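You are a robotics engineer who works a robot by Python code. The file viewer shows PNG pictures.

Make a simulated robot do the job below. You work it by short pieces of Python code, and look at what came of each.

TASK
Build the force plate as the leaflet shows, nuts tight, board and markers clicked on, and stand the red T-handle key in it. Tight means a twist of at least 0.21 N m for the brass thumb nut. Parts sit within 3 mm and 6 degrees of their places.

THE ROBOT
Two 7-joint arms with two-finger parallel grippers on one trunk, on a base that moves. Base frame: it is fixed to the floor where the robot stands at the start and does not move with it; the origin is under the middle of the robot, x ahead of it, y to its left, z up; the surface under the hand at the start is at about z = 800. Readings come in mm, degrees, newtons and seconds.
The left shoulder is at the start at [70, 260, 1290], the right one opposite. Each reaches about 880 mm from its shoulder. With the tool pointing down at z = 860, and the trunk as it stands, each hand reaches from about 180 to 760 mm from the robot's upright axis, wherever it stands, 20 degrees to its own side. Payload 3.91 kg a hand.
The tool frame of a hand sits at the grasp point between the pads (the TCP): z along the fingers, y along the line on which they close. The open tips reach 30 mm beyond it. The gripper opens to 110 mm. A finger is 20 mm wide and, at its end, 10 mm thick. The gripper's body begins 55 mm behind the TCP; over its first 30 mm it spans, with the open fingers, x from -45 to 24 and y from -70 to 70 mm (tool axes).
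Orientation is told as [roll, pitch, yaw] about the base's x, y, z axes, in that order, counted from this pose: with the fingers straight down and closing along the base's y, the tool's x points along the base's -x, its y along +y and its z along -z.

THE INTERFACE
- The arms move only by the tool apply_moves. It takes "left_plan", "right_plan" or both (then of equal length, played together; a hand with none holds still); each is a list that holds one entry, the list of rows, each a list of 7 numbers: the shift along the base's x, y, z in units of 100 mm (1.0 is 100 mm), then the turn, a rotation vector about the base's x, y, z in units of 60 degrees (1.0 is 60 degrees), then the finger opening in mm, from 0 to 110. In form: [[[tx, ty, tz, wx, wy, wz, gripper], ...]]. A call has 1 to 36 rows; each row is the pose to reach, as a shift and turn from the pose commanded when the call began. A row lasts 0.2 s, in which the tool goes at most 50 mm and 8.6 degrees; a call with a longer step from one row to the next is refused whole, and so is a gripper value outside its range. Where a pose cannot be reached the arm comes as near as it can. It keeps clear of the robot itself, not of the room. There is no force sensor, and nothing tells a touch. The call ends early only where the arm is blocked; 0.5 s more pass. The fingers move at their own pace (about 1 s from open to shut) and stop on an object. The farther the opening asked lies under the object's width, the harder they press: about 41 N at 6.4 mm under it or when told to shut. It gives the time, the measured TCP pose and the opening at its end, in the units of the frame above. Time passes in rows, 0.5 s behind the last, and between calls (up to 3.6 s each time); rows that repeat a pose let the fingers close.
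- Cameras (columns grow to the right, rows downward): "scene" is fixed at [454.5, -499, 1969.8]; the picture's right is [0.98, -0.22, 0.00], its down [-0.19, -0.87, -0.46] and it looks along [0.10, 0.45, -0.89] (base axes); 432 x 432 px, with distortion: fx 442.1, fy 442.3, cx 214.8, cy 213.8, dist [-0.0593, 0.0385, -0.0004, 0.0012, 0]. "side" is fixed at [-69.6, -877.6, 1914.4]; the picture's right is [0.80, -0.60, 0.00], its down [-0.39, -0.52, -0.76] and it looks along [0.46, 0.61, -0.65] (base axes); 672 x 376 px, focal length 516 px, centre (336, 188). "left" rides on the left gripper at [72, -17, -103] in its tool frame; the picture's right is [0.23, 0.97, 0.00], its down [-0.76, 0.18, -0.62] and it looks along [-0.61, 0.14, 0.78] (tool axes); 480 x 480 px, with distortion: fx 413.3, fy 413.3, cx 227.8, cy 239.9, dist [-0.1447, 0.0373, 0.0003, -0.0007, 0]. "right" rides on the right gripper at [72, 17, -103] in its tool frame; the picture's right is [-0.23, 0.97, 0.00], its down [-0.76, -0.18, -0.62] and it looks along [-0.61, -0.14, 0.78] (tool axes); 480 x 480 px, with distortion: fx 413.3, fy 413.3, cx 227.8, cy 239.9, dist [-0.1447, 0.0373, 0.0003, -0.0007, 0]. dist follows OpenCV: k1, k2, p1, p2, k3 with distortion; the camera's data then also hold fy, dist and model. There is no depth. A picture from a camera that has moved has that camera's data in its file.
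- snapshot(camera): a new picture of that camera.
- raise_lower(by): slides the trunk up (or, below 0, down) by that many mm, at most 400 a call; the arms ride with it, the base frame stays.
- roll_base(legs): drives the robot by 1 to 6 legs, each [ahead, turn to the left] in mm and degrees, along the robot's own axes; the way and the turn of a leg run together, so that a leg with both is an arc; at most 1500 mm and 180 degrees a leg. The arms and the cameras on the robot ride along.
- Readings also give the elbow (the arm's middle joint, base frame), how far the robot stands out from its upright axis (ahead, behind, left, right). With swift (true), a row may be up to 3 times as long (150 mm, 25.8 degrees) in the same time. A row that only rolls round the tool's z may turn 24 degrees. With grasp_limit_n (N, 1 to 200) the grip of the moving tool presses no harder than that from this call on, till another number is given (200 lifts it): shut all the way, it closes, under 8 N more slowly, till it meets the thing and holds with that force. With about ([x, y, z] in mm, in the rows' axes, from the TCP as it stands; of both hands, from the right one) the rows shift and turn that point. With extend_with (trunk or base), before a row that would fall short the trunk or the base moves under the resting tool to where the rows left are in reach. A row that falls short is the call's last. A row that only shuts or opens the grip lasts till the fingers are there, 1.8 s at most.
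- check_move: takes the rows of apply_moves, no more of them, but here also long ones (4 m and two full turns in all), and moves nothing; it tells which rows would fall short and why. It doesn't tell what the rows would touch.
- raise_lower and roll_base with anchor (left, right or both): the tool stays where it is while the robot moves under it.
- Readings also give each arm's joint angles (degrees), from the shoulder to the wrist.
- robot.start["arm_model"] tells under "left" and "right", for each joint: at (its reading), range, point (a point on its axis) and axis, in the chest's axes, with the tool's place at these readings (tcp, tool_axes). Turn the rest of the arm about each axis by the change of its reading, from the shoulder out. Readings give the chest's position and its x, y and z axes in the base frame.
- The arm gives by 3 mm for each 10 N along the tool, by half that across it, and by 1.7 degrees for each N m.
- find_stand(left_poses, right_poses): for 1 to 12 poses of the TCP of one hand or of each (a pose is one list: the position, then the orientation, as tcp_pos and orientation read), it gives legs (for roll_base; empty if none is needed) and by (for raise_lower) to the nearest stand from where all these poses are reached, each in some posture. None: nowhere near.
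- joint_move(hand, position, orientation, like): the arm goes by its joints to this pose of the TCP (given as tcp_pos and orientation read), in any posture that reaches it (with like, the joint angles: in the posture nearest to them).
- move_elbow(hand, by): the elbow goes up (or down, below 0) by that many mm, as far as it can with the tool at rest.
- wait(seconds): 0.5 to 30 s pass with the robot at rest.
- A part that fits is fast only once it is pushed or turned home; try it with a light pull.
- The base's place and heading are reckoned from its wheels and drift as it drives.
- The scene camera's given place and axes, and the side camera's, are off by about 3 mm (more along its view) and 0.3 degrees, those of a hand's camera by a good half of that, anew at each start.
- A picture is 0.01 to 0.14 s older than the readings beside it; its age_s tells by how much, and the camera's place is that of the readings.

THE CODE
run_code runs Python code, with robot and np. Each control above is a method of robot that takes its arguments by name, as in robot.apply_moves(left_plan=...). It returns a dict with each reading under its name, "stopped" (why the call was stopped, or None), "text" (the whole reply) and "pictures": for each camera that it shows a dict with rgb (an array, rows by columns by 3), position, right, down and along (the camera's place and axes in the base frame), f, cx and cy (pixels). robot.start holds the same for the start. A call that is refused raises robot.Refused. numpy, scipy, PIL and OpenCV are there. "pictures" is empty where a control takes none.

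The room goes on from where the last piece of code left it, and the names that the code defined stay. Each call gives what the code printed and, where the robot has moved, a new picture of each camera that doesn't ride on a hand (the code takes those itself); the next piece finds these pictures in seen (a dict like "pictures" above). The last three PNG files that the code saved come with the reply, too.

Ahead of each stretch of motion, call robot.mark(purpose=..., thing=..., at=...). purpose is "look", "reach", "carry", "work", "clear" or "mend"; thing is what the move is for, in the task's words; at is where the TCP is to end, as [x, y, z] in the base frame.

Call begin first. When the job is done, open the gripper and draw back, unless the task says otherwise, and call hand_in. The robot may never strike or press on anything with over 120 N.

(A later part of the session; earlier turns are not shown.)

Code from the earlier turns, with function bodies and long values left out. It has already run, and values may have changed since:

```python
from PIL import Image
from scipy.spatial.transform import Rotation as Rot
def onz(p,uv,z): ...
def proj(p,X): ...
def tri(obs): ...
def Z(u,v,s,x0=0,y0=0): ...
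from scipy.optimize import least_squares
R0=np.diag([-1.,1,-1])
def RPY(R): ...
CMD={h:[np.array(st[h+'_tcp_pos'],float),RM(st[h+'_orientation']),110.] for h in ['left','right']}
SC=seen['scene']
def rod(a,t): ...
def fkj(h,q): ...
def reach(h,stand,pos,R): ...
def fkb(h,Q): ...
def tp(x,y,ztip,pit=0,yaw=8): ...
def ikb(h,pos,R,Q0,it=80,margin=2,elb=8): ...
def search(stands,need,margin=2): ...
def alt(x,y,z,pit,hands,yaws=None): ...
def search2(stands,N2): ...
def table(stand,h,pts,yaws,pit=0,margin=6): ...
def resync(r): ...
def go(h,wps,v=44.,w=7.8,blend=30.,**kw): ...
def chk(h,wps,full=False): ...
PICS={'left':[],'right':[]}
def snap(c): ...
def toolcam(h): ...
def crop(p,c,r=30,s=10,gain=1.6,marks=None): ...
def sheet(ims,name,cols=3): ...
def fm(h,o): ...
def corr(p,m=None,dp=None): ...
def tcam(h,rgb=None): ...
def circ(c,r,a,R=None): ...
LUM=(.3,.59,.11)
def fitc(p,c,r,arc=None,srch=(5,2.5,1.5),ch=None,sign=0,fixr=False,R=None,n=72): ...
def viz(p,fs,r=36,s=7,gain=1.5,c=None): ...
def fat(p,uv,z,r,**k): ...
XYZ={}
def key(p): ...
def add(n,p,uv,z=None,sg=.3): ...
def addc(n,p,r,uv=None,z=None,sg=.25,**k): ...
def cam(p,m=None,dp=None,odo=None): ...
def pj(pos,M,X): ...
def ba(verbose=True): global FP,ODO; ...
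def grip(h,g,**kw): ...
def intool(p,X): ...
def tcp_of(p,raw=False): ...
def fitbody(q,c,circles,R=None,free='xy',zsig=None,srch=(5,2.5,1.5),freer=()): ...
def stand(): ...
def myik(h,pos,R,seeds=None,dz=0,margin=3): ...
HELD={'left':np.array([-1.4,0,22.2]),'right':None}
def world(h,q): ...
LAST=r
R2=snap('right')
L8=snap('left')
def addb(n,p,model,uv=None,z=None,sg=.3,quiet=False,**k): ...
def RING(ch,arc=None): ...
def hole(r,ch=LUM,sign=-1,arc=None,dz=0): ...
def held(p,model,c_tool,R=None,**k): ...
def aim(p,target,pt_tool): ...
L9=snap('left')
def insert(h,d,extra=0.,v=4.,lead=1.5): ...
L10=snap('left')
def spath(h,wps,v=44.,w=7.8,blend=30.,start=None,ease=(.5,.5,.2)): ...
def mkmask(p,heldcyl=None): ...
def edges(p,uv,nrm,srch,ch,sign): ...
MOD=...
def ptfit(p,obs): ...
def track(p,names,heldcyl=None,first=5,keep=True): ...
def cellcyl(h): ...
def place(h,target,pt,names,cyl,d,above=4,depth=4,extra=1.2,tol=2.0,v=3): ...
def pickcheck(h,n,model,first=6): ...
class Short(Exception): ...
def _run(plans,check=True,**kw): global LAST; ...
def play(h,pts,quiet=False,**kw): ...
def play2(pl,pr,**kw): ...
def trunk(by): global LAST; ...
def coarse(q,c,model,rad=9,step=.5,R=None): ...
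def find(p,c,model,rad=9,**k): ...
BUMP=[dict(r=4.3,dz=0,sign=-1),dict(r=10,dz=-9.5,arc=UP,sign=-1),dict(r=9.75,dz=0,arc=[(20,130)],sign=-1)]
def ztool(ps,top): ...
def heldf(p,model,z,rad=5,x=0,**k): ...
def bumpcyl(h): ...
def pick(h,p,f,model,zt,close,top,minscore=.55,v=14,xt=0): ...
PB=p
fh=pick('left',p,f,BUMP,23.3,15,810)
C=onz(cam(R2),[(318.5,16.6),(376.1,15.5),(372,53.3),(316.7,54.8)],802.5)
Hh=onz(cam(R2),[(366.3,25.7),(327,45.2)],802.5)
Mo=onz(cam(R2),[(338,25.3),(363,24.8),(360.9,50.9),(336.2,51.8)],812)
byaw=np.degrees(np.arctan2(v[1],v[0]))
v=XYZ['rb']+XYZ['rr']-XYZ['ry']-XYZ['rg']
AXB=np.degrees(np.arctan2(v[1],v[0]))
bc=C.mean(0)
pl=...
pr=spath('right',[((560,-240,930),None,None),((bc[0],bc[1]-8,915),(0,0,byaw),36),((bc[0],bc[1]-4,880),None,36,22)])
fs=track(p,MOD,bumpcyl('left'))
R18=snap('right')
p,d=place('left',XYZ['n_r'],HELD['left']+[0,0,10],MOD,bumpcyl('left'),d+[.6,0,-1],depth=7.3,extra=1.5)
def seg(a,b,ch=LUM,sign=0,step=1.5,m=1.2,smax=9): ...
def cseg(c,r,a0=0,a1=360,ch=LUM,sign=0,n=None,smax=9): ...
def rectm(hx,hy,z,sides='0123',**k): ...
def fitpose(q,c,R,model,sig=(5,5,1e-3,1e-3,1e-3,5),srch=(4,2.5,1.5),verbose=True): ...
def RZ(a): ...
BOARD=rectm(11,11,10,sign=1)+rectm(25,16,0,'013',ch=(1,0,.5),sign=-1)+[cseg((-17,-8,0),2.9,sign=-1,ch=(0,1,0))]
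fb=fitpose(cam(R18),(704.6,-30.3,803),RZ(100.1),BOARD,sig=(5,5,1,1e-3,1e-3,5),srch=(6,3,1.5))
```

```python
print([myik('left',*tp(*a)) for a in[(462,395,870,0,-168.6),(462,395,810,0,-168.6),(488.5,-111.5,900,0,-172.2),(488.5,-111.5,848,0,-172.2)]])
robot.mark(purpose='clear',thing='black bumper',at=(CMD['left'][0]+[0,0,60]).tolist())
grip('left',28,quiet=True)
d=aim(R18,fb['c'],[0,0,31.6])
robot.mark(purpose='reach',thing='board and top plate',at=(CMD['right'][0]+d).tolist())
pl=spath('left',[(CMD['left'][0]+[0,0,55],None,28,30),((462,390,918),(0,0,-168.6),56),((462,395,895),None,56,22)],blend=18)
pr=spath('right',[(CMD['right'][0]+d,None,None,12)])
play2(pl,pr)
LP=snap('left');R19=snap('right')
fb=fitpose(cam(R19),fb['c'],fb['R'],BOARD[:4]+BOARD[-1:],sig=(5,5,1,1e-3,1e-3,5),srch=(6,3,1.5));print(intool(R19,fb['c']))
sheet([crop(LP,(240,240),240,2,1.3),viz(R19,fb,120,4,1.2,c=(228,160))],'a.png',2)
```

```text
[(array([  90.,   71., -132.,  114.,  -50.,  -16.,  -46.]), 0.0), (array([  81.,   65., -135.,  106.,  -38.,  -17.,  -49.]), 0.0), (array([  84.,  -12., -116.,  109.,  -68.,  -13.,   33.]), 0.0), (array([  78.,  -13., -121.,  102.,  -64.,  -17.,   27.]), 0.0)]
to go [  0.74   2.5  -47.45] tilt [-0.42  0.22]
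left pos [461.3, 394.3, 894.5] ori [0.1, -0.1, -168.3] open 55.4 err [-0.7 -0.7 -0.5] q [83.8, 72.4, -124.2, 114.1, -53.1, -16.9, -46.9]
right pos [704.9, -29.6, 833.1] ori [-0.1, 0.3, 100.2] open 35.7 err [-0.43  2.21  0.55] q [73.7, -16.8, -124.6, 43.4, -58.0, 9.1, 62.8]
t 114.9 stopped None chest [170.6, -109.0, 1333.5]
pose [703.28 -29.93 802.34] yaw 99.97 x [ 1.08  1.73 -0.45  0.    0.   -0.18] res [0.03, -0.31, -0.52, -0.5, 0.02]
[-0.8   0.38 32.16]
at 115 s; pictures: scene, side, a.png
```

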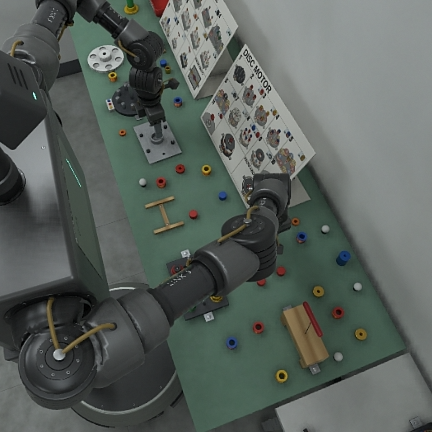

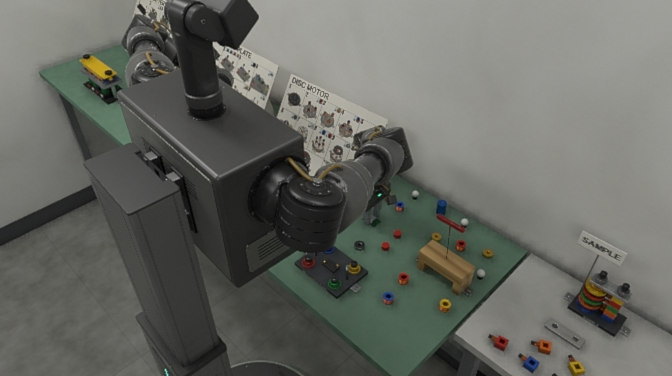

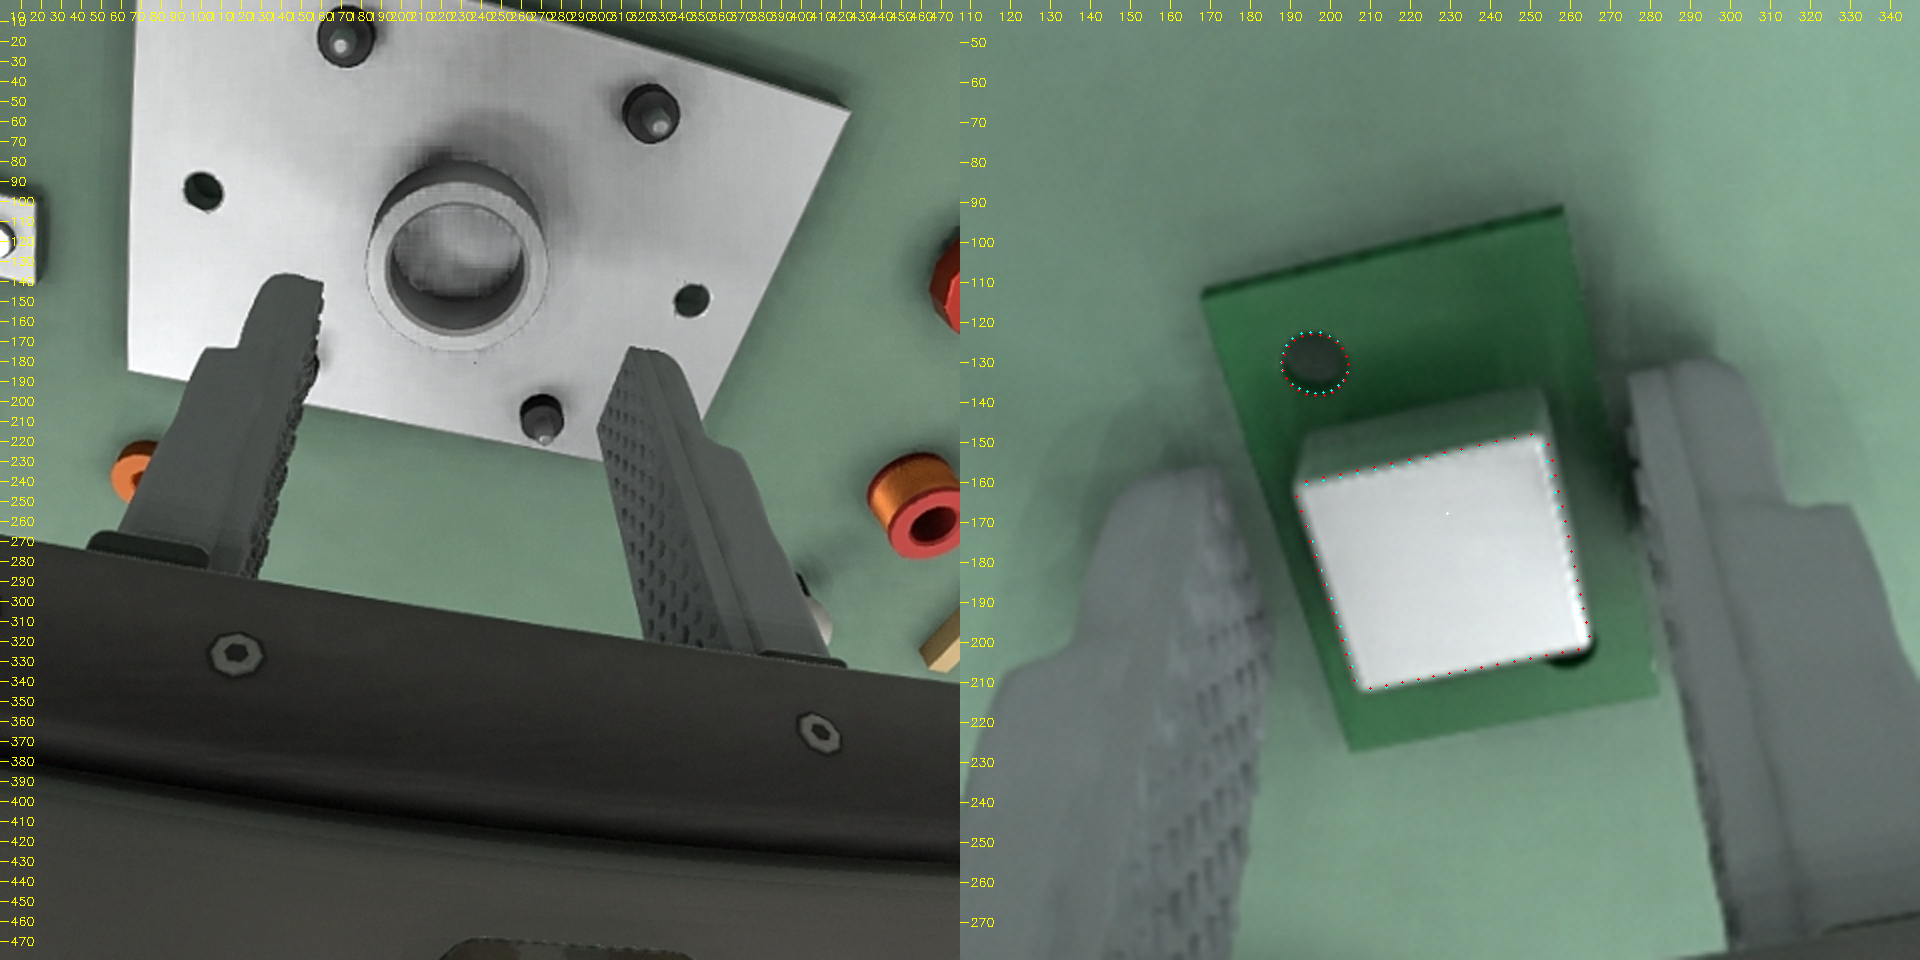

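```python
grip('right',12);R20=snap('right')
BOARD=rectm(10.85,10.85,10,'023',sign=1)+[seg((-25,-16,0),(-12,-16,0),ch=(1,0,.5),sign=0),cseg((-17,-8,0),2.9,sign=-1,ch=(0,1,0))]
def heldpose(p,c_tool,R_tool,model,sig,**k):
    t,Rt=tcp_of(p);f=fitpose(cam(p),t+Rt@np.array(c_tool,float),Rt@R_tool,model,sig=sig,**k);f['p']=p
    f['tool']=Rt.T@(f['c']-t);f['Rtool']=Rt.T@f['R'];print('in tool',f['tool'],'rot',np.degrees(Rot.from_matrix(R0@f['Rtool']).as_rotvec()));return f
hb=heldpose(R20,[-.8,0,ztool([R19,R20],803)],R0,BOARD,(3,3,.5,1e-3,1e-3,3))
assert 18<LAST['right_opening']<23
PC=(XYZ['p1']+XYZ['p2'])/2;print(PC,XYZ['p1'],XYZ['p2'])
robot.mark(purpose='carry',thing='board',at=[PC[0],PC[1],890])
go('right',[((700,-35,915),None,None),((PC[0]+3,PC[1]-1.5,915),(0,0,AXB),None),((PC[0],PC[1]-1.5,890),None,None,20)])
R21=snap('right')
def boardcyl(): c=hb['tool'];return [((c[0]+a,c[1]),17,c[2],c[2]+3) for a in(-16,0,16)]+[(c,15,c[2]-10,c[2])]
fs=track(R21,MOD,boardcyl());h2=heldpose(R21,hb['tool'],hb['Rtool'],BOARD,(2,2,.3,1e-3,1e-3,2),srch=(2,1.5))
Image.fromarray(viz(R20,hb,70,6,1.3)).save('held.png')
Image.fromarray(viz(R21,fs+[h2],240,2.5,1.3,c=(240,240))).save('a.png')
```

```text
right pos [704.9, -29.9, 832.8] ori [-0.1, 0.3, 100.2] open 21.0 err [-0.43  1.91  0.25] q [73.7, -16.8, -124.5, 43.5, -58.1, 9.0, 62.8]
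t 115.7 stopped None chest [170.9, -109.1, 1333.5]
pose [703.31 -31.49 803.76] yaw 100.89 x [-1.27  0.61  0.16 -0.    0.    0.63] res [0.15, -0.13, -0.52, 0.54, 0.01]
in tool [ 0.47  0.61 30.5 ] rot [-0.    0.    0.63]
[ 488.39 -111.51  826.35] [478.13 -95.75 826.36] [ 498.64 -127.27  826.34]
right pos [486.6, -112.6, 891.5] ori [-0.2, 0.2, 97.8] open 21.0 err [-1.79  0.41  1.5 ] q [77.4, -2.7, -117.0, 113.6, -70.8, -22.2, 113.0]
t 118.1 stopped None chest [170.9, -109.3, 1333.2]
track ('right', 19) dp [-0.5   0.24  0.03  0.01  0.01 -0.  ] {'ry': [0.1, -0.2], 'rr': [0.2, 0.1], 'rg': [-0.1, 0.2]}
pose [ 486.42 -112.45  861.76] yaw 98.60 x [-0.06  0.    0.02 -0.    0.   -0.  ] res [-0.05, -0.39, -0.43, 0.19, 0.01]
in tool [ 0.53  0.61 30.49] rot [-0.    0.    0.62]
at 118 s; pictures: scene, side, held.png, a.png
```

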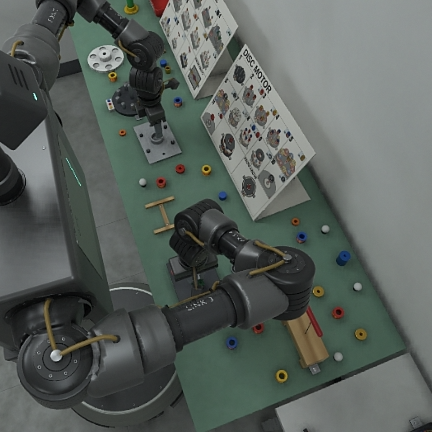

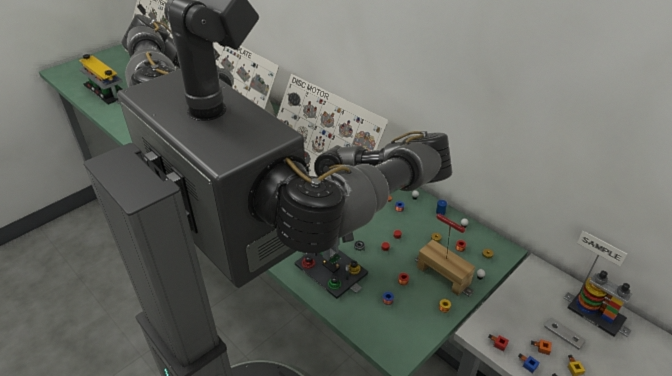

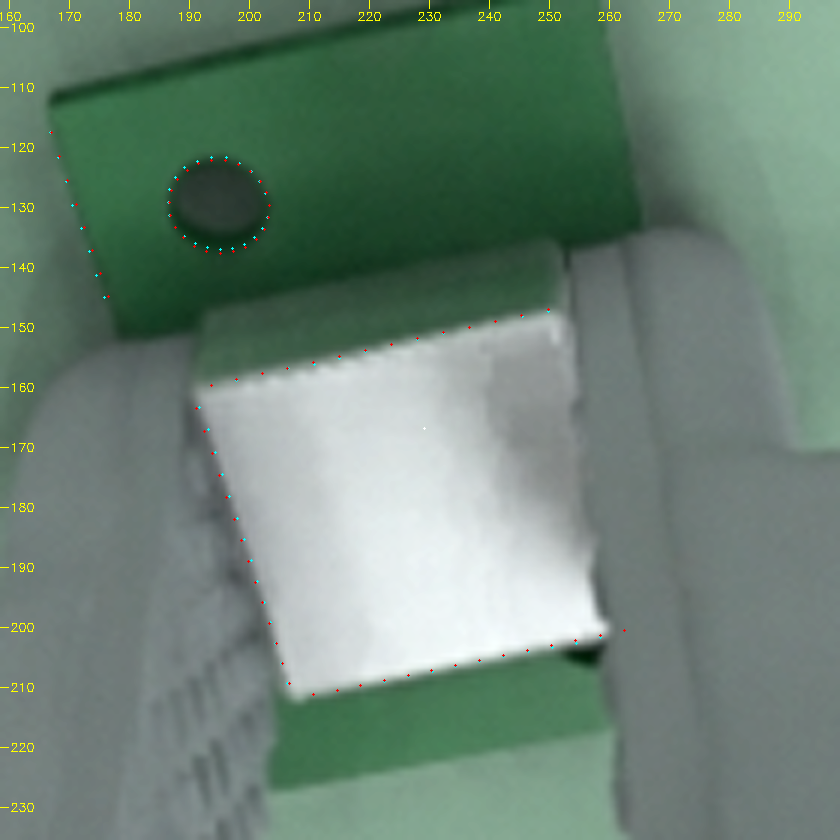

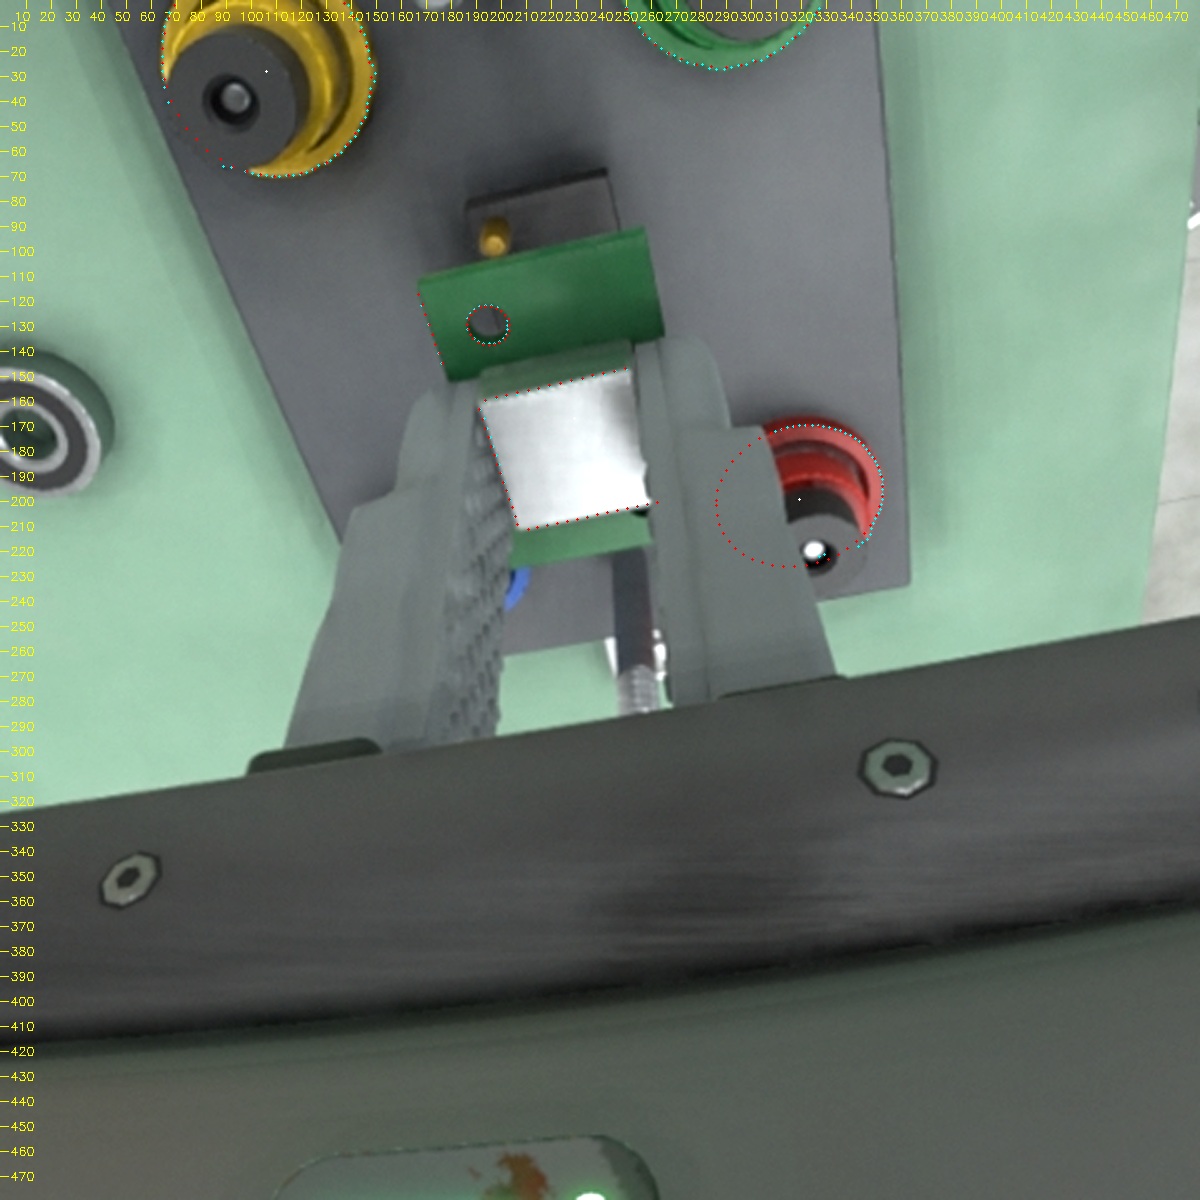

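```python
GB=(1,0,.5)
BOARD=rectm(10.85,10.85,10,'023',sign=1)+[seg((-25,-16,0),(-12,-16,0),ch=GB,sign=-1),seg((-13,16,0),(-25,16,0),ch=GB,sign=-1),seg((25,-14,0),(25,6,0),ch=GB,sign=-1),cseg((-17,-8,0),2.9,sign=-1,ch=(0,1,0))]
for pp in(R20,R21): hb=heldpose(pp,[0,.3,31.3],R0,BOARD,(3,3,1.0,1e-3,1e-3,3),srch=(3,2,1.5))
MOD['p2']=hole(1.6,(.6,.4,0),sign=1)
fp=addb('p2',R21,MOD['p2'],srch=(3,2,1.5));ba(['p1','p2'])
hb=heldpose(R21,hb['tool'],hb['Rtool'],BOARD,(3,3,.1,1e-3,1e-3,3),srch=(2,1.5))
PC=(XYZ['p1']+XYZ['p2'])/2
d=aim(R21,PC+[0,0,3+3.5],hb['tool']);dy=AXB-hb['yaw'];print('dyaw',dy)
go('right',[(CMD['right'][0]+d,RZ(dy)@CMD['right'][1],None,12)])
R22=snap('right');fs=track(R22,MOD,boardcyl());h2=heldpose(R22,hb['tool'],hb['Rtool'],BOARD,(2,2,.1,1e-3,1e-3,2),srch=(2,1.5))
d=aim(R22,PC+[0,0,-5],h2['tool']);print('dyaw',AXB-h2['yaw'])
Image.fromarray(viz(R22,fs+[h2],160,4,1.3,c=(230,150))).save('a.png')
```

```text
pose [703.41 -31.24 803.25] yaw 100.85 x [-0.24  0.17  0.29 -0.    0.    0.59] res [0.4, -0.15, -0.58, 0.53, -0.23, -0.22, -0.0]
in tool [ 0.24  0.47 31.01] rot [-0.    0.    0.59]
pose [ 486.5  -112.19  861.35] yaw 98.63 x [-0.29  0.19  0.4  -0.    0.    0.66] res [0.01, -0.25, -0.5, 0.12, -0.34, 0.35, -0.13]
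in tool [ 0.29  0.49 30.9 ] rot [-0.    0.    0.66]
p2 ('right', 19) [ 498.5  -127.29  826.34] [(1.6, 0.0)] [(0.02, 0.11)]
L [-2.77 -1.46 -2.88  0.17  0.05  0.15] +- [0.3  0.39 0.42 0.1  0.09 0.06]
R [ 0.55  1.45 -0.02  0.02 -0.09 -0.03] +- [0.26 0.36 0.45 0.08 0.07 0.06]
odo [-1.07  0.77 -0.05] finger [ 9.63 30.7   0.93] rms px 0.13036851962273663 finger rms 0.5568182739440637 dp rms [0.62 0.55 0.37 0.01 0.02 0.01]
  p1       [478.06 -95.75 826.33] +- [0.18 0.17 0.46] 9
  p2       [ 498.59 -127.26  826.32] +- [0.17 0.17 0.46] 14
pose [ 486.53 -112.2   861.4 ] yaw 98.67 x [-0.01  0.03  0.   -0.    0.    0.03] res [0.02, -0.25, -0.47, 0.13, -0.31, 0.37, -0.13]
in tool [ 0.3   0.52 30.9 ] rot [-0.    0.    0.69]
to go [  1.79   0.7  -28.57] tilt [-0.46  0.17]
dyaw -0.8252578351292073
right pos [492.2, -113.0, 862.8] ori [-0.3, 0.3, 97.4] open 21.0 err [ 2.02 -0.69  1.37] q [74.0, -2.0, -118.7, 108.8, -68.4, -24.1, 108.2]
t 119.5 stopped None chest [170.9, -109.1, 1333.2]
track ('right', 20) dp [-0.35 -0.11 -0.67 -0.01 -0.    0.04] {'ry': [0.0, 0.1], 'rr': [0.3, -0.5], 'rg': [-0.2, -0.3]}
pose [ 490.8  -112.79  832.4 ] yaw 97.78 x [ 0.06  0.09  0.01 -0.   -0.   -0.35] res [-0.07, -0.11, -0.21, 1.88, 0.92, 1.36, -0.33]
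in tool [ 0.25  0.61 30.89] rot [-0.   -0.    0.34]
to go [ -2.47   1.29 -11.08] tilt [-0.41  0.13]
dyaw 0.06575819476756806
at 119 s; pictures: scene, side, a.png
```

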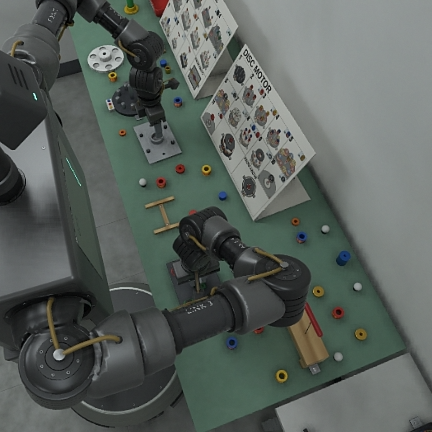

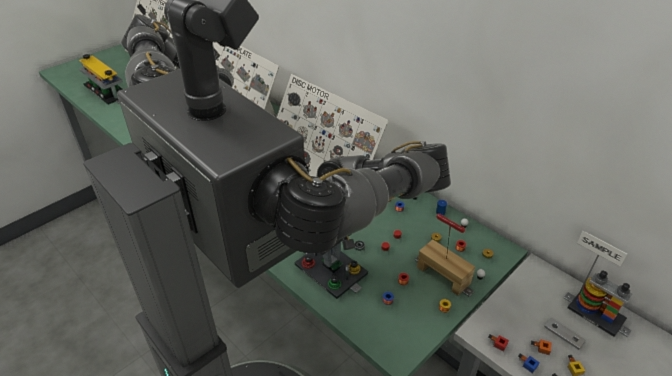

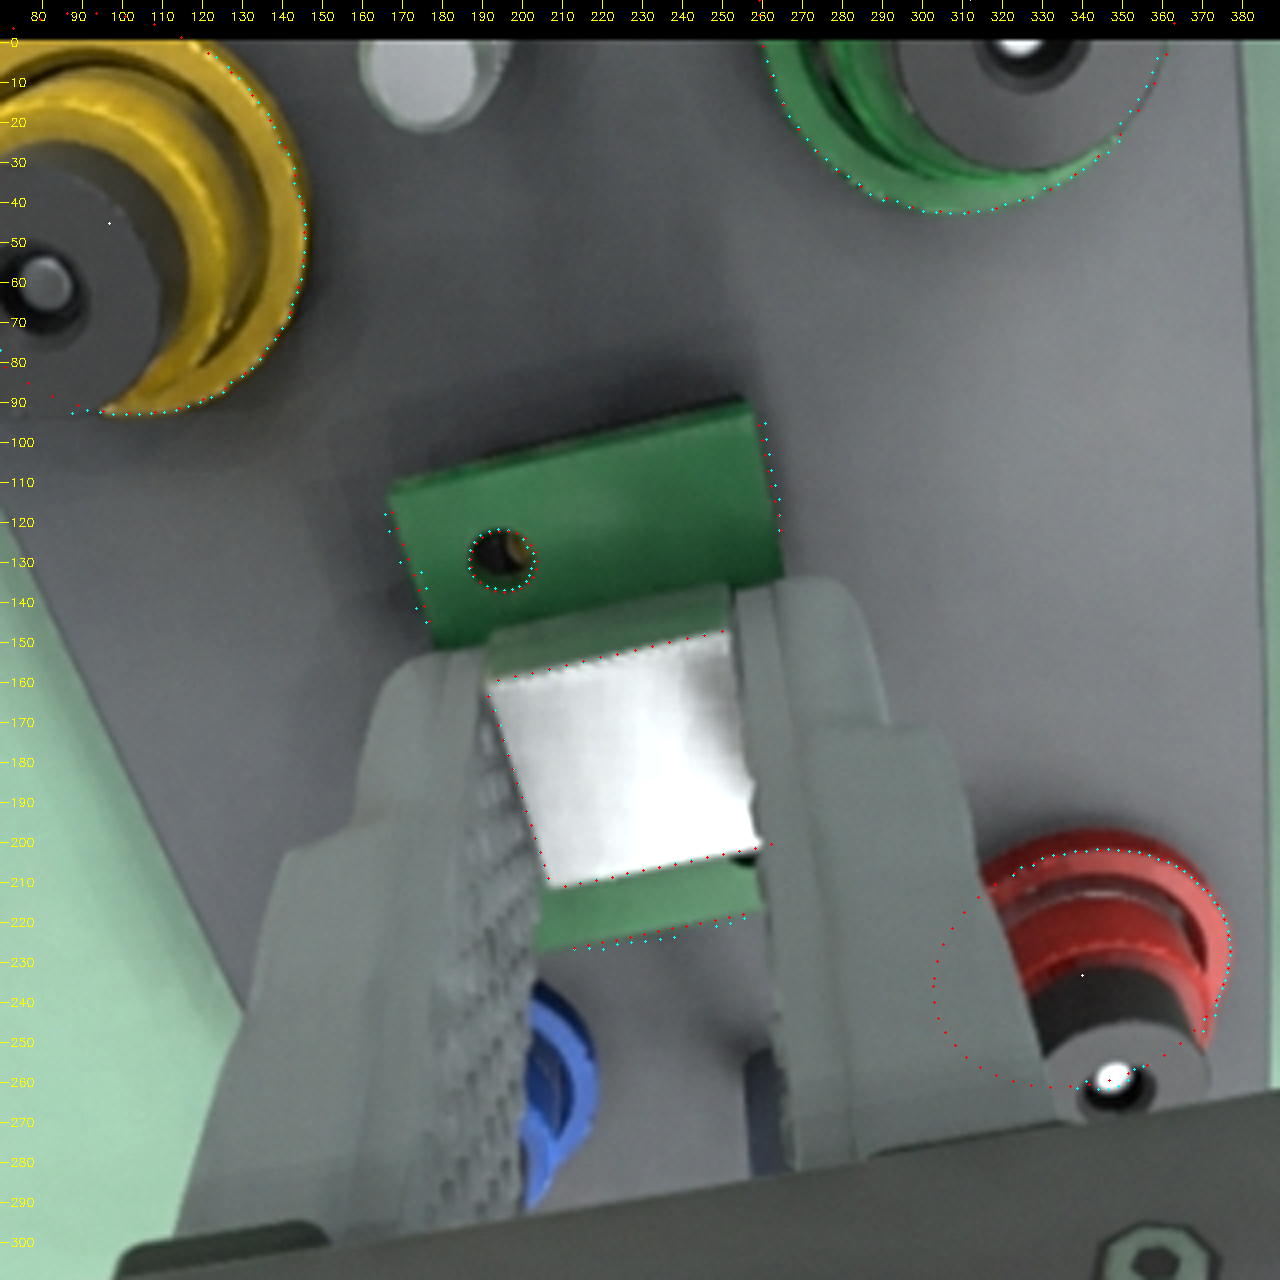

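```python
def nudge(h,d,dyaw=0):
    p,R,g=CMD[h];d=np.array(d,float);return play(h,[(p+d*.6,RZ(dyaw*.6)@R,g),(p+d,RZ(dyaw)@R,g)])
nudge('right',[d[0]*.85,d[1]*.85,-1.2])
R23=snap('right');fs=track(R23,MOD,boardcyl())
d=aim(R23,PC+[0,0,-5],hb['tool']);print('dyaw',AXB-RPY(tcp_of(R23)[1])[2]-.6)
Image.fromarray(viz(R23,fs,80,6,1.5,c=(220,150))).save('a.png')
```

```text
right pos [489.1, -109.6, 861.8] ori [-0.3, 0.3, 97.4] open 21.0 err [1.02 1.62 1.57] q [73.7, -2.5, -118.7, 108.6, -68.5, -24.3, 108.4]
t 120.1 stopped None chest [170.9, -109.1, 1333.2]
track ('right', 21) dp [ 0.41 -0.35  1.4  -0.   -0.01  0.02] {'ry': [-0.1, 0.1], 'rr': [0.5, -0.2], 'rg': [0.1, -0.1]}
to go [ 0.09 -1.03 -9.17] tilt [-0.32  0.16]
dyaw -0.20495597121790465
at 120 s; pictures: scene, side, a.png
```

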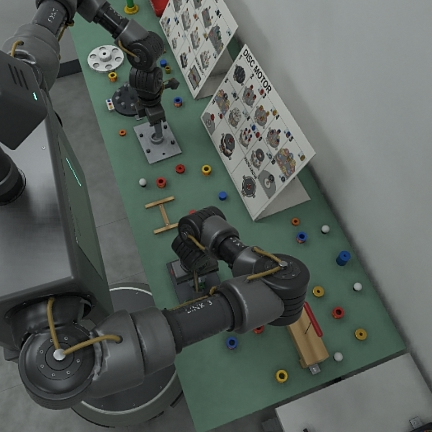

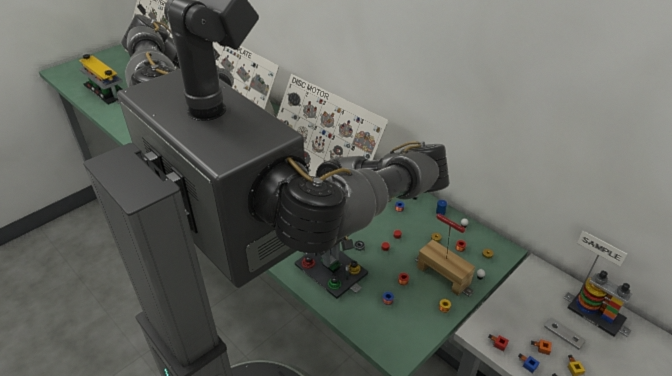

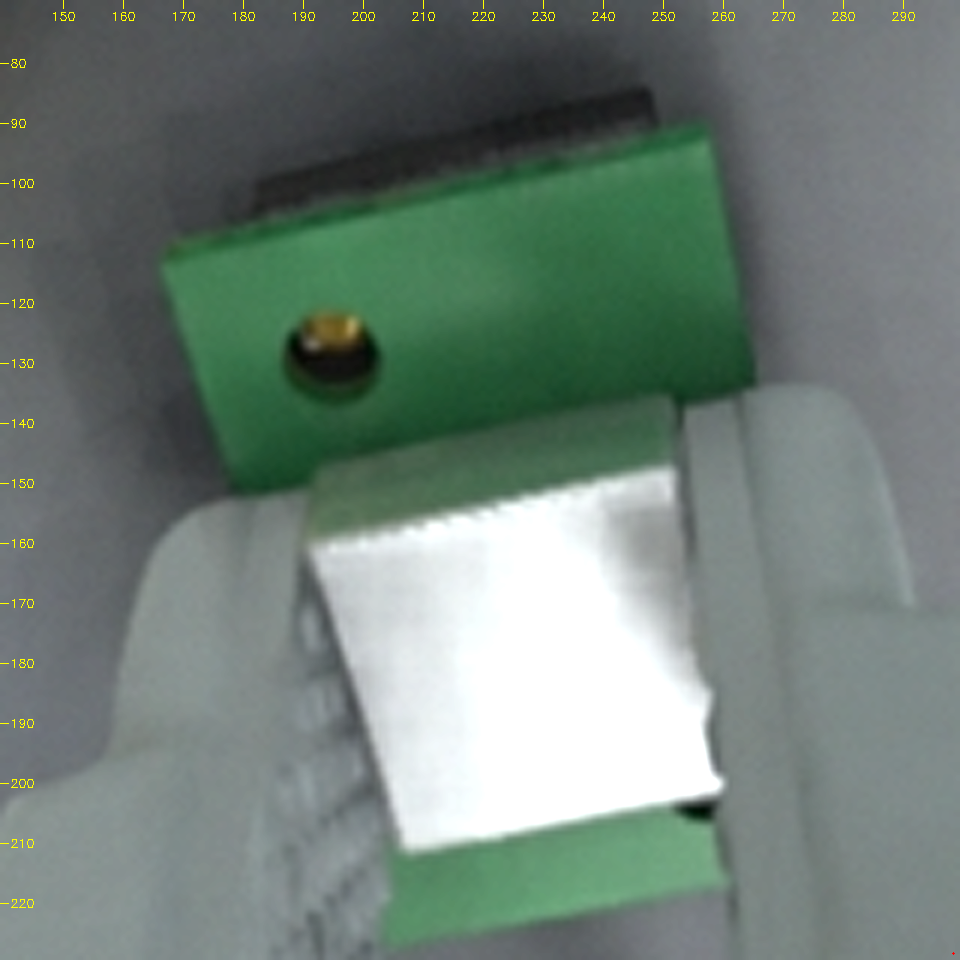

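```python
robot.mark(purpose='work',thing='board',at=(CMD['right'][0]+[0,0,-11]).tolist())
insert('right',[0,-.6,d[2]],1.5,v=2.5,lead=.5)
R24=snap('right');fs=track(R24,MOD,boardcyl())
d=aim(R24,PC+[0,0,-5],hb['tool'])
Image.fromarray(viz(R24,fs,80,6,1.5,c=(220,150))).save('a.png')
```

```text
right pos [488.0, -110.9, 850.5] ori [-0.1, 0.4, 96.9] open 21.0 err [-0.08  0.92  0.94] q [72.6, -2.3, -119.3, 107.1, -67.7, -24.8, 107.3]
t 121.5 stopped None chest [170.8, -109.5, 1333.2]
track ('right', 22) dp [ 0.11  0.42  0.18  0.   -0.01  0.03] {'ry': [-0.0, 0.1], 'rr': [0.3, -0.3], 'rg': [-0.0, -0.1]}
to go [ 0.18 -0.02 -0.07] tilt [-0.27  0.29]
at 122 s; pictures: scene, side, a.png
```

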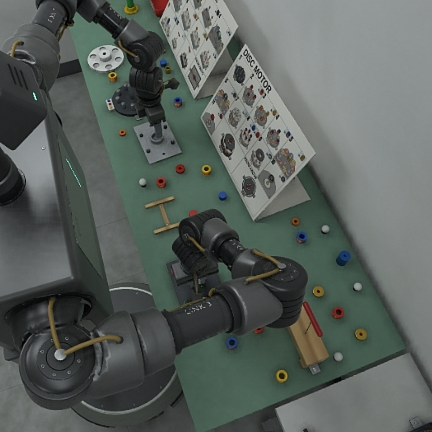

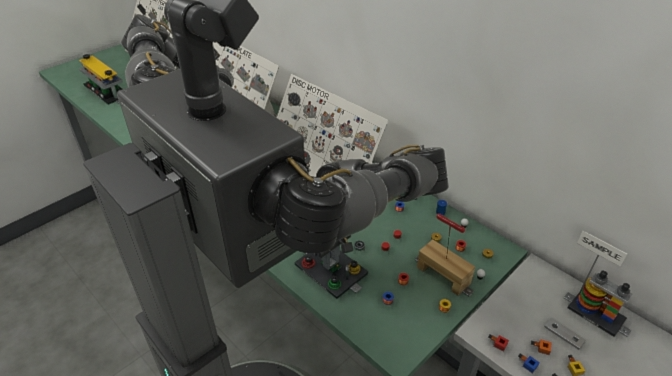

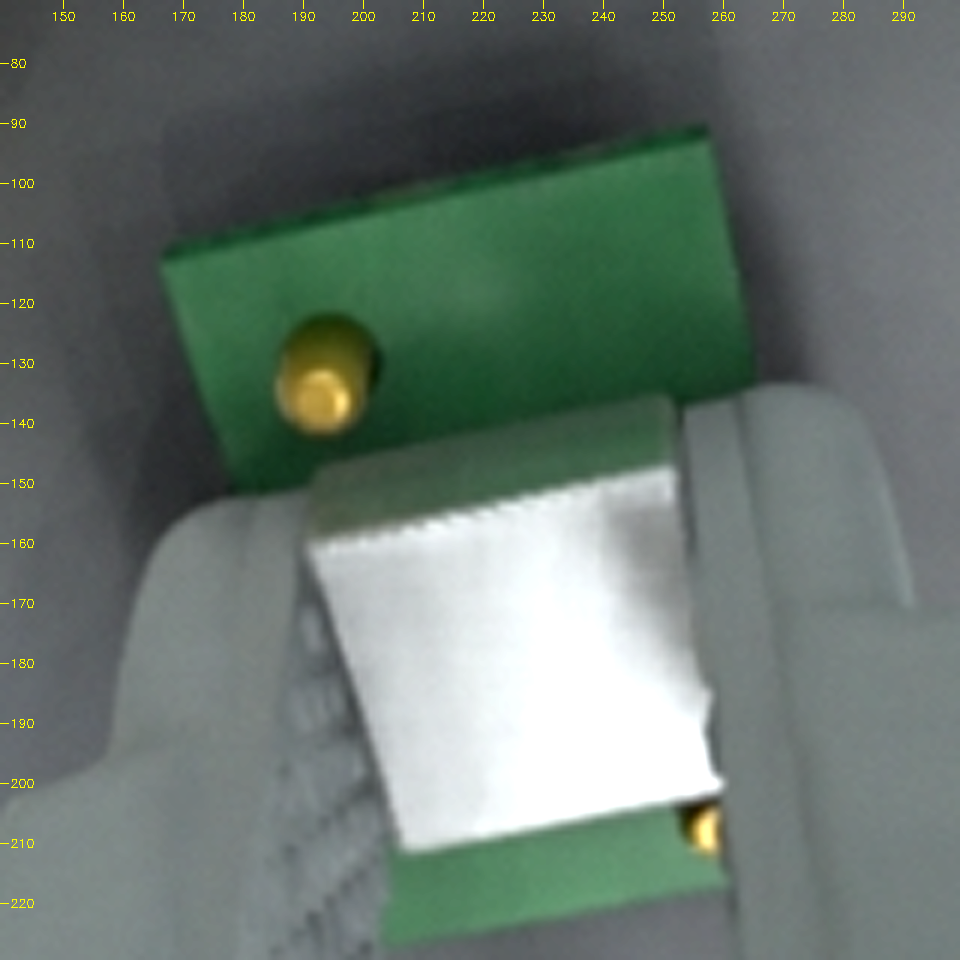

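```python
z0=CMD['right'][0][2]
insert('right',[0,0,-8],0,v=2,lead=2)
R25=snap('right');fs=track(R25,MOD,boardcyl())
h3=heldpose(R25,hb['tool'],hb['Rtool'],BOARD[:3],(.3,.3,3,1e-3,1e-3,1),srch=(3,2,1.5))
d=aim(R25,PC+[0,0,-5],hb['tool'])
sheet([crop(R24,(220,150),70,6,1.5),crop(R25,(220,150),70,6,1.5)],'a.png',2)
```

```text
right pos [487.9, -110.9, 850.5] ori [-0.2, 0.4, 96.9] open 21.0 err [-0.18  0.92  8.94] q [72.5, -2.3, -119.2, 106.9, -67.8, -24.9, 107.1]
t 122.6 stopped None chest [169.9, -110.4, 1333.3]
track ('right', 23) dp [ 0.49 -0.14 -0.29 -0.01 -0.01  0.01] {'ry': [-0.1, 0.1], 'rr': [0.1, -0.5], 'rg': [0.1, 0.1]}
pose [ 488.03 -111.48  821.53] yaw 97.45 x [ 0.05  0.11  0.07 -0.    0.   -0.26] res [-0.1, -0.09, -0.11]
in tool [ 0.25  0.63 30.83] rot [-0.    0.    0.43]
to go [ 0.18  0.01 -0.14] tilt [-0.42  0.29]
at 123 s; pictures: scene, side, a.png
```

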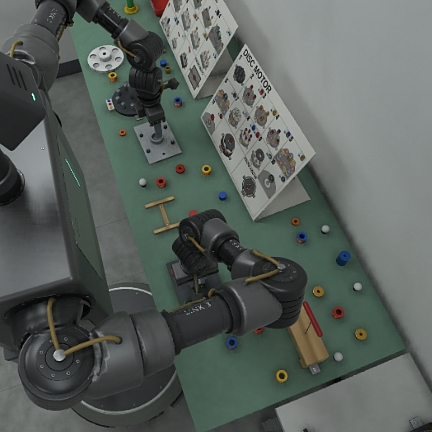

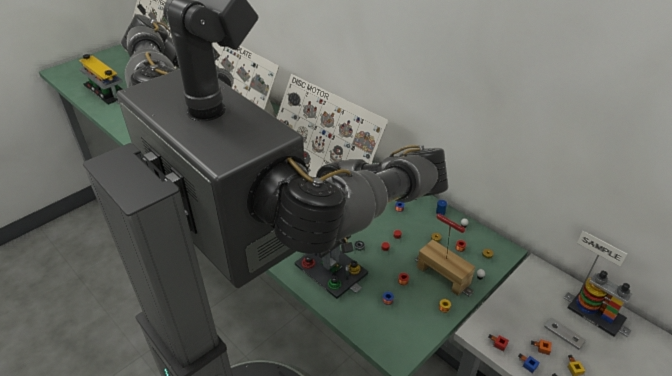

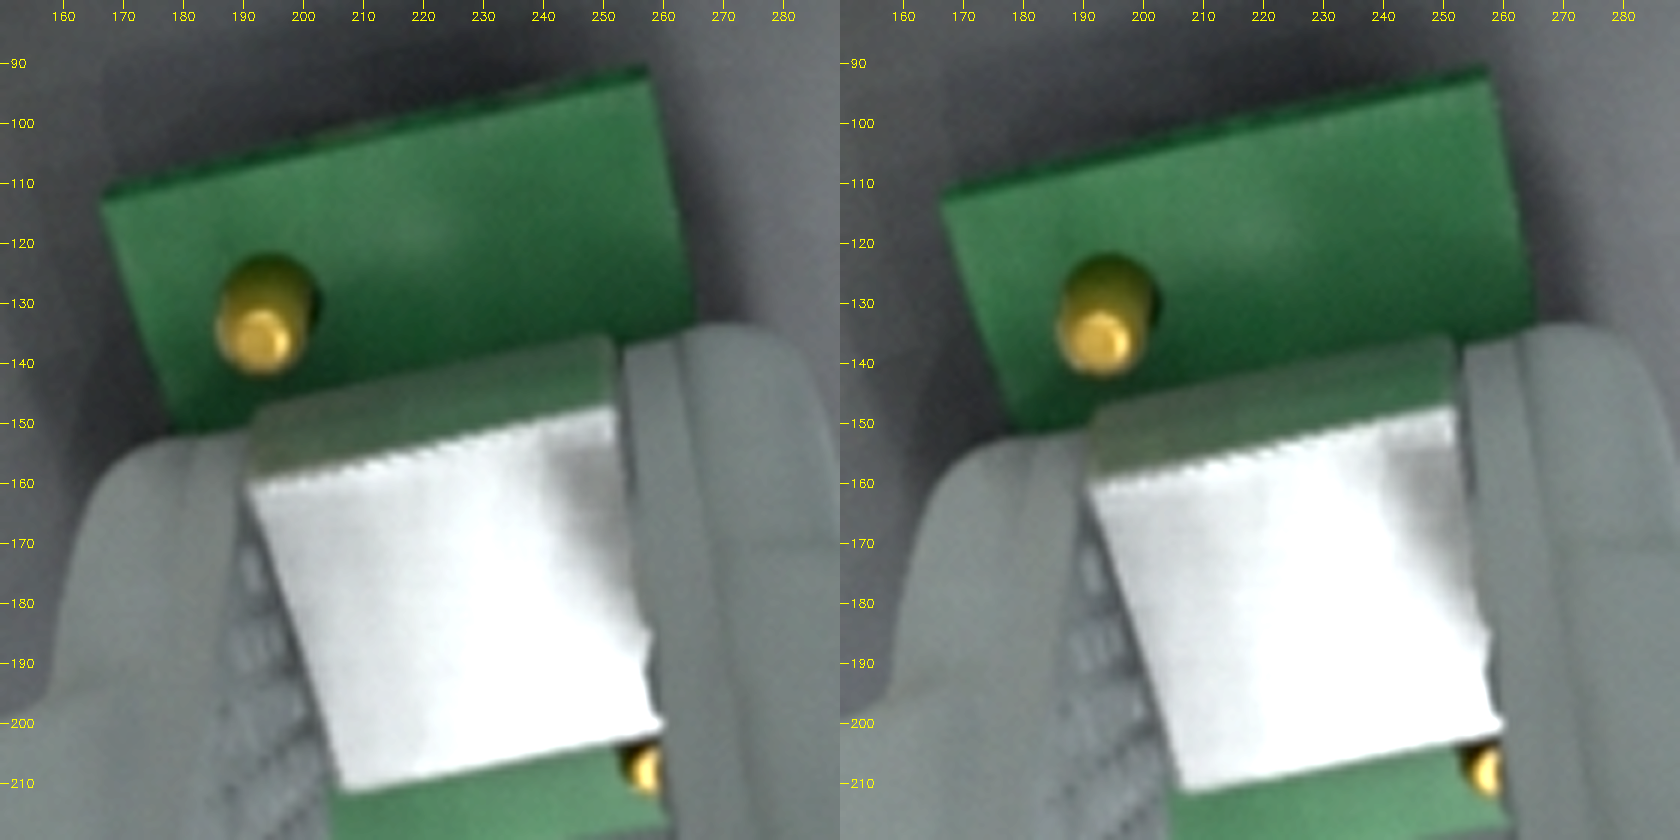

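```python
p,R,g=CMD['right']
play('right',[(p+[0,0,4],R,g),(p+[0,0,8],R,g),(p+[0,0,9],R,g),(p+[0,0,11],R,g),(p+[0,0,13],R,g),(p+[0,0,15],R,g)],grasp_limit_n=2)
R26=snap('right');fs=track(R26,MOD,boardcyl())
h3=fitpose(cam(R26),PC+[0,0,-5],RZ(AXB),BOARD[:3]+BOARD[-1:],sig=(.3,.3,6,1e-3,1e-3,1),srch=(7,3,1.5));print('tool',intool(R26,h3['c']))
sheet([crop(R25,(220,150),70,6,1.5),viz(R26,h3,70,6,1.5,c=(220,150))],'a.png',2)
```

```text
right pos [487.6, -109.9, 858.0] ori [-0.5, 0.4, 97.0] open 21.8 err [-0.48  1.92  1.44] q [73.1, -2.5, -118.7, 108.3, -68.9, -25.1, 108.8]
t 124.2 stopped None chest [170.5, -108.3, 1332.8]
track ('right', 24) dp [ 0.35  0.23 -0.13  0.   -0.   -0.  ] {'ry': [0.0, -0.0], 'rr': [-0.1, 0.1], 'rg': [-0.1, -0.0]}
pose [ 487.46 -111.57  824.24] yaw 98.38 x [ 0.05  0.87  2.92 -0.    0.    0.54] res [-0.13, -0.47, -0.38, 0.16]
tool [ 0.72  0.64 34.25]
at 124 s; pictures: scene, side, a.png
```

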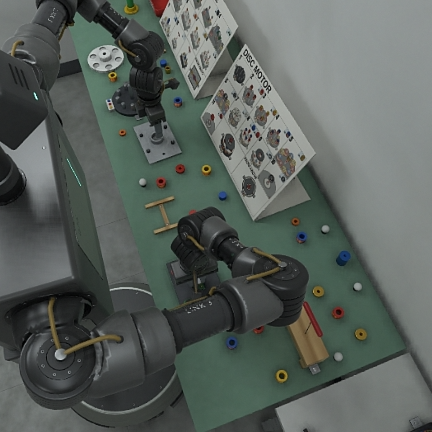

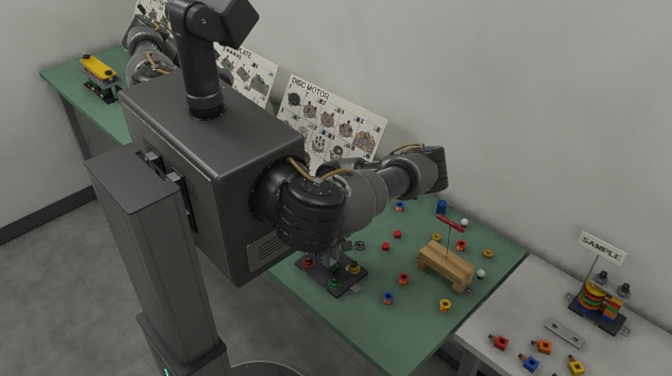

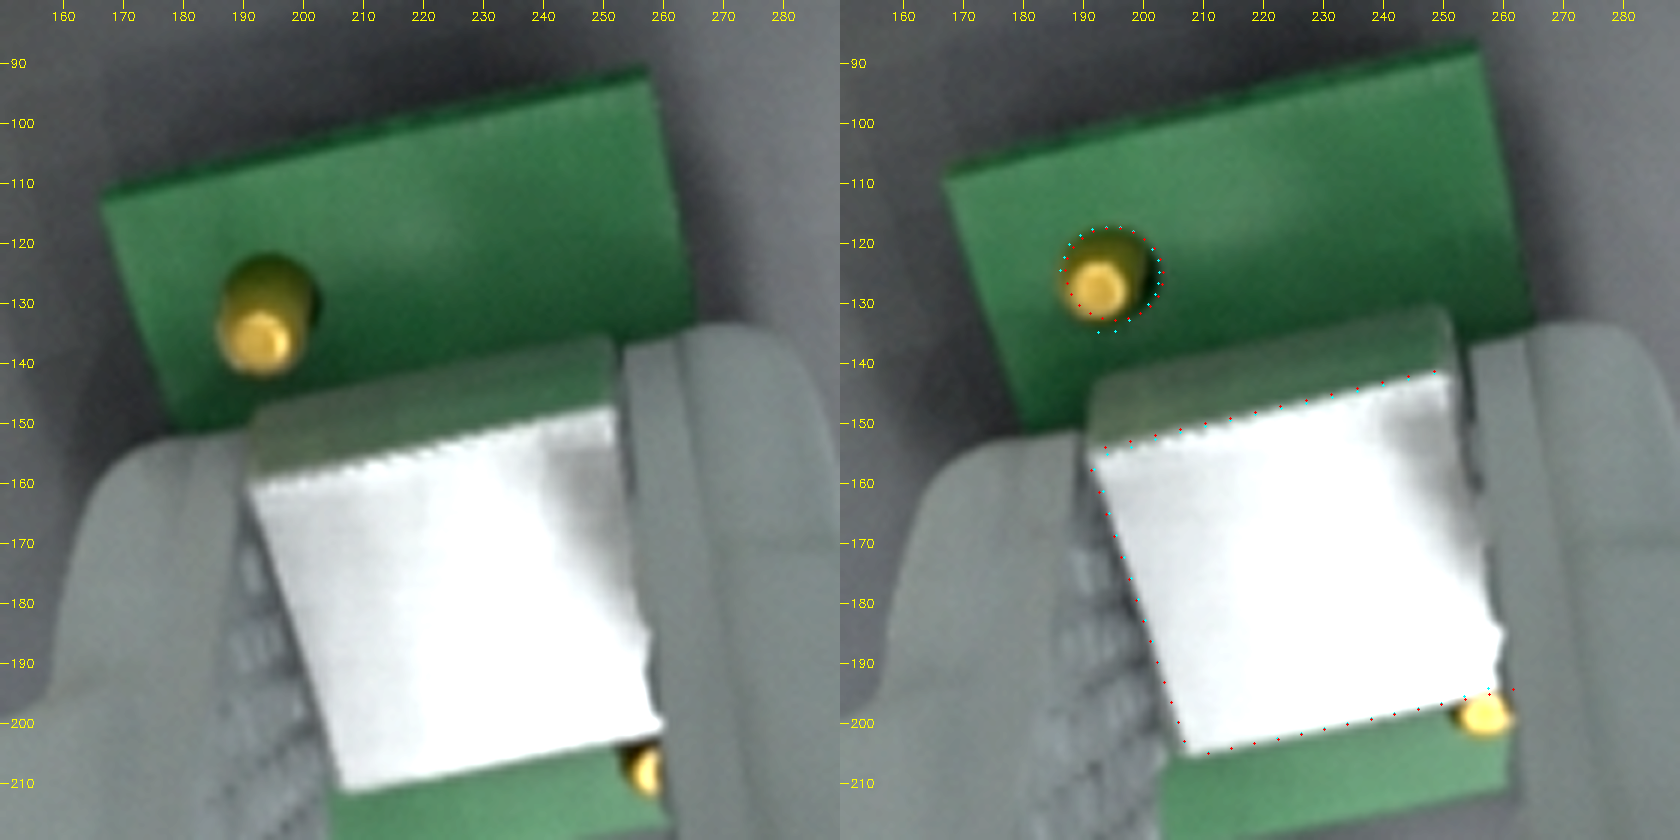

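```python
# pad and pin feet from the close pictures
for pp in (L8,L9,L10,PB):
    q=cam(pp)
    f=fitbody(q,XYZ['p1'],[dict(r=1.6,dz=0,sign=1),dict(r=2.5,dz=-8,arc=[(240,360)],sign=0,ch=(1,0,-1))],freer=[(1,'dz')],srch=(3,2,1.5));print(f['c'],[(k['r'],round(k['dz'],2)) for k in f['circles']],f['res'])
print('pad corner',tri([(cam(L8),(113.6,87.0)),(cam(L9),(83.4,118.0)),(cam(L10),(79.5,123.2)),(cam(R21),(244,196))][:3]))
sheet([crop(L9,(85,135),32,9,2.2),crop(L9,(125,160),32,9,2.2),crop(R21,(215,85),32,9,1.8),crop(PICS['right'][14],(210,240),32,9,1.8),crop(R19,(180,120),32,9,1.5),crop(PB,(395,285),16,18,1.8)],'a.png')
h3=fitpose(cam(R26),h3['c'],h3['R'],BOARD[:3]+BOARD[-1:]+[seg((-25,16,0),(-25,-16,0),ch=(0,1,0),sign=1,smax=2)],sig=(1,1,6,3,3,1),srch=(3,1.5))
```

```text
[478.09 -95.7  826.33] [(1.6, 0), (2.5, np.float64(-7.62))] [(-0.27, 0.27), (-0.14, 0.35)]
[478.11 -95.72 826.33] [(1.6, 0), (2.5, np.float64(-8.08))] [(-0.26, 0.26), (-0.01, 0.08)]
[478.09 -95.7  826.33] [(1.6, 0), (2.5, np.float64(-8.09))] [(-0.25, 0.25), (-0.05, 0.17)]
[478.08 -95.73 826.33] [(1.6, 0), (2.5, np.float64(-7.48))] [(-0.31, 0.31), (-0.04, 0.19)]
pad corner (array([473.24, -92.85, 814.46]), [array([0.2, 0.1]), array([-0.2,  0.2]), array([-0. , -0.4])])
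pose [ 487.65 -111.66  824.15] yaw 97.61 x [-0.12 -0.18 -0.09 -1.49  1.29 -0.75] res [0.09, 0.02, -0.22, 0.13, -0.12]
at 124 s; pictures: a.png
```

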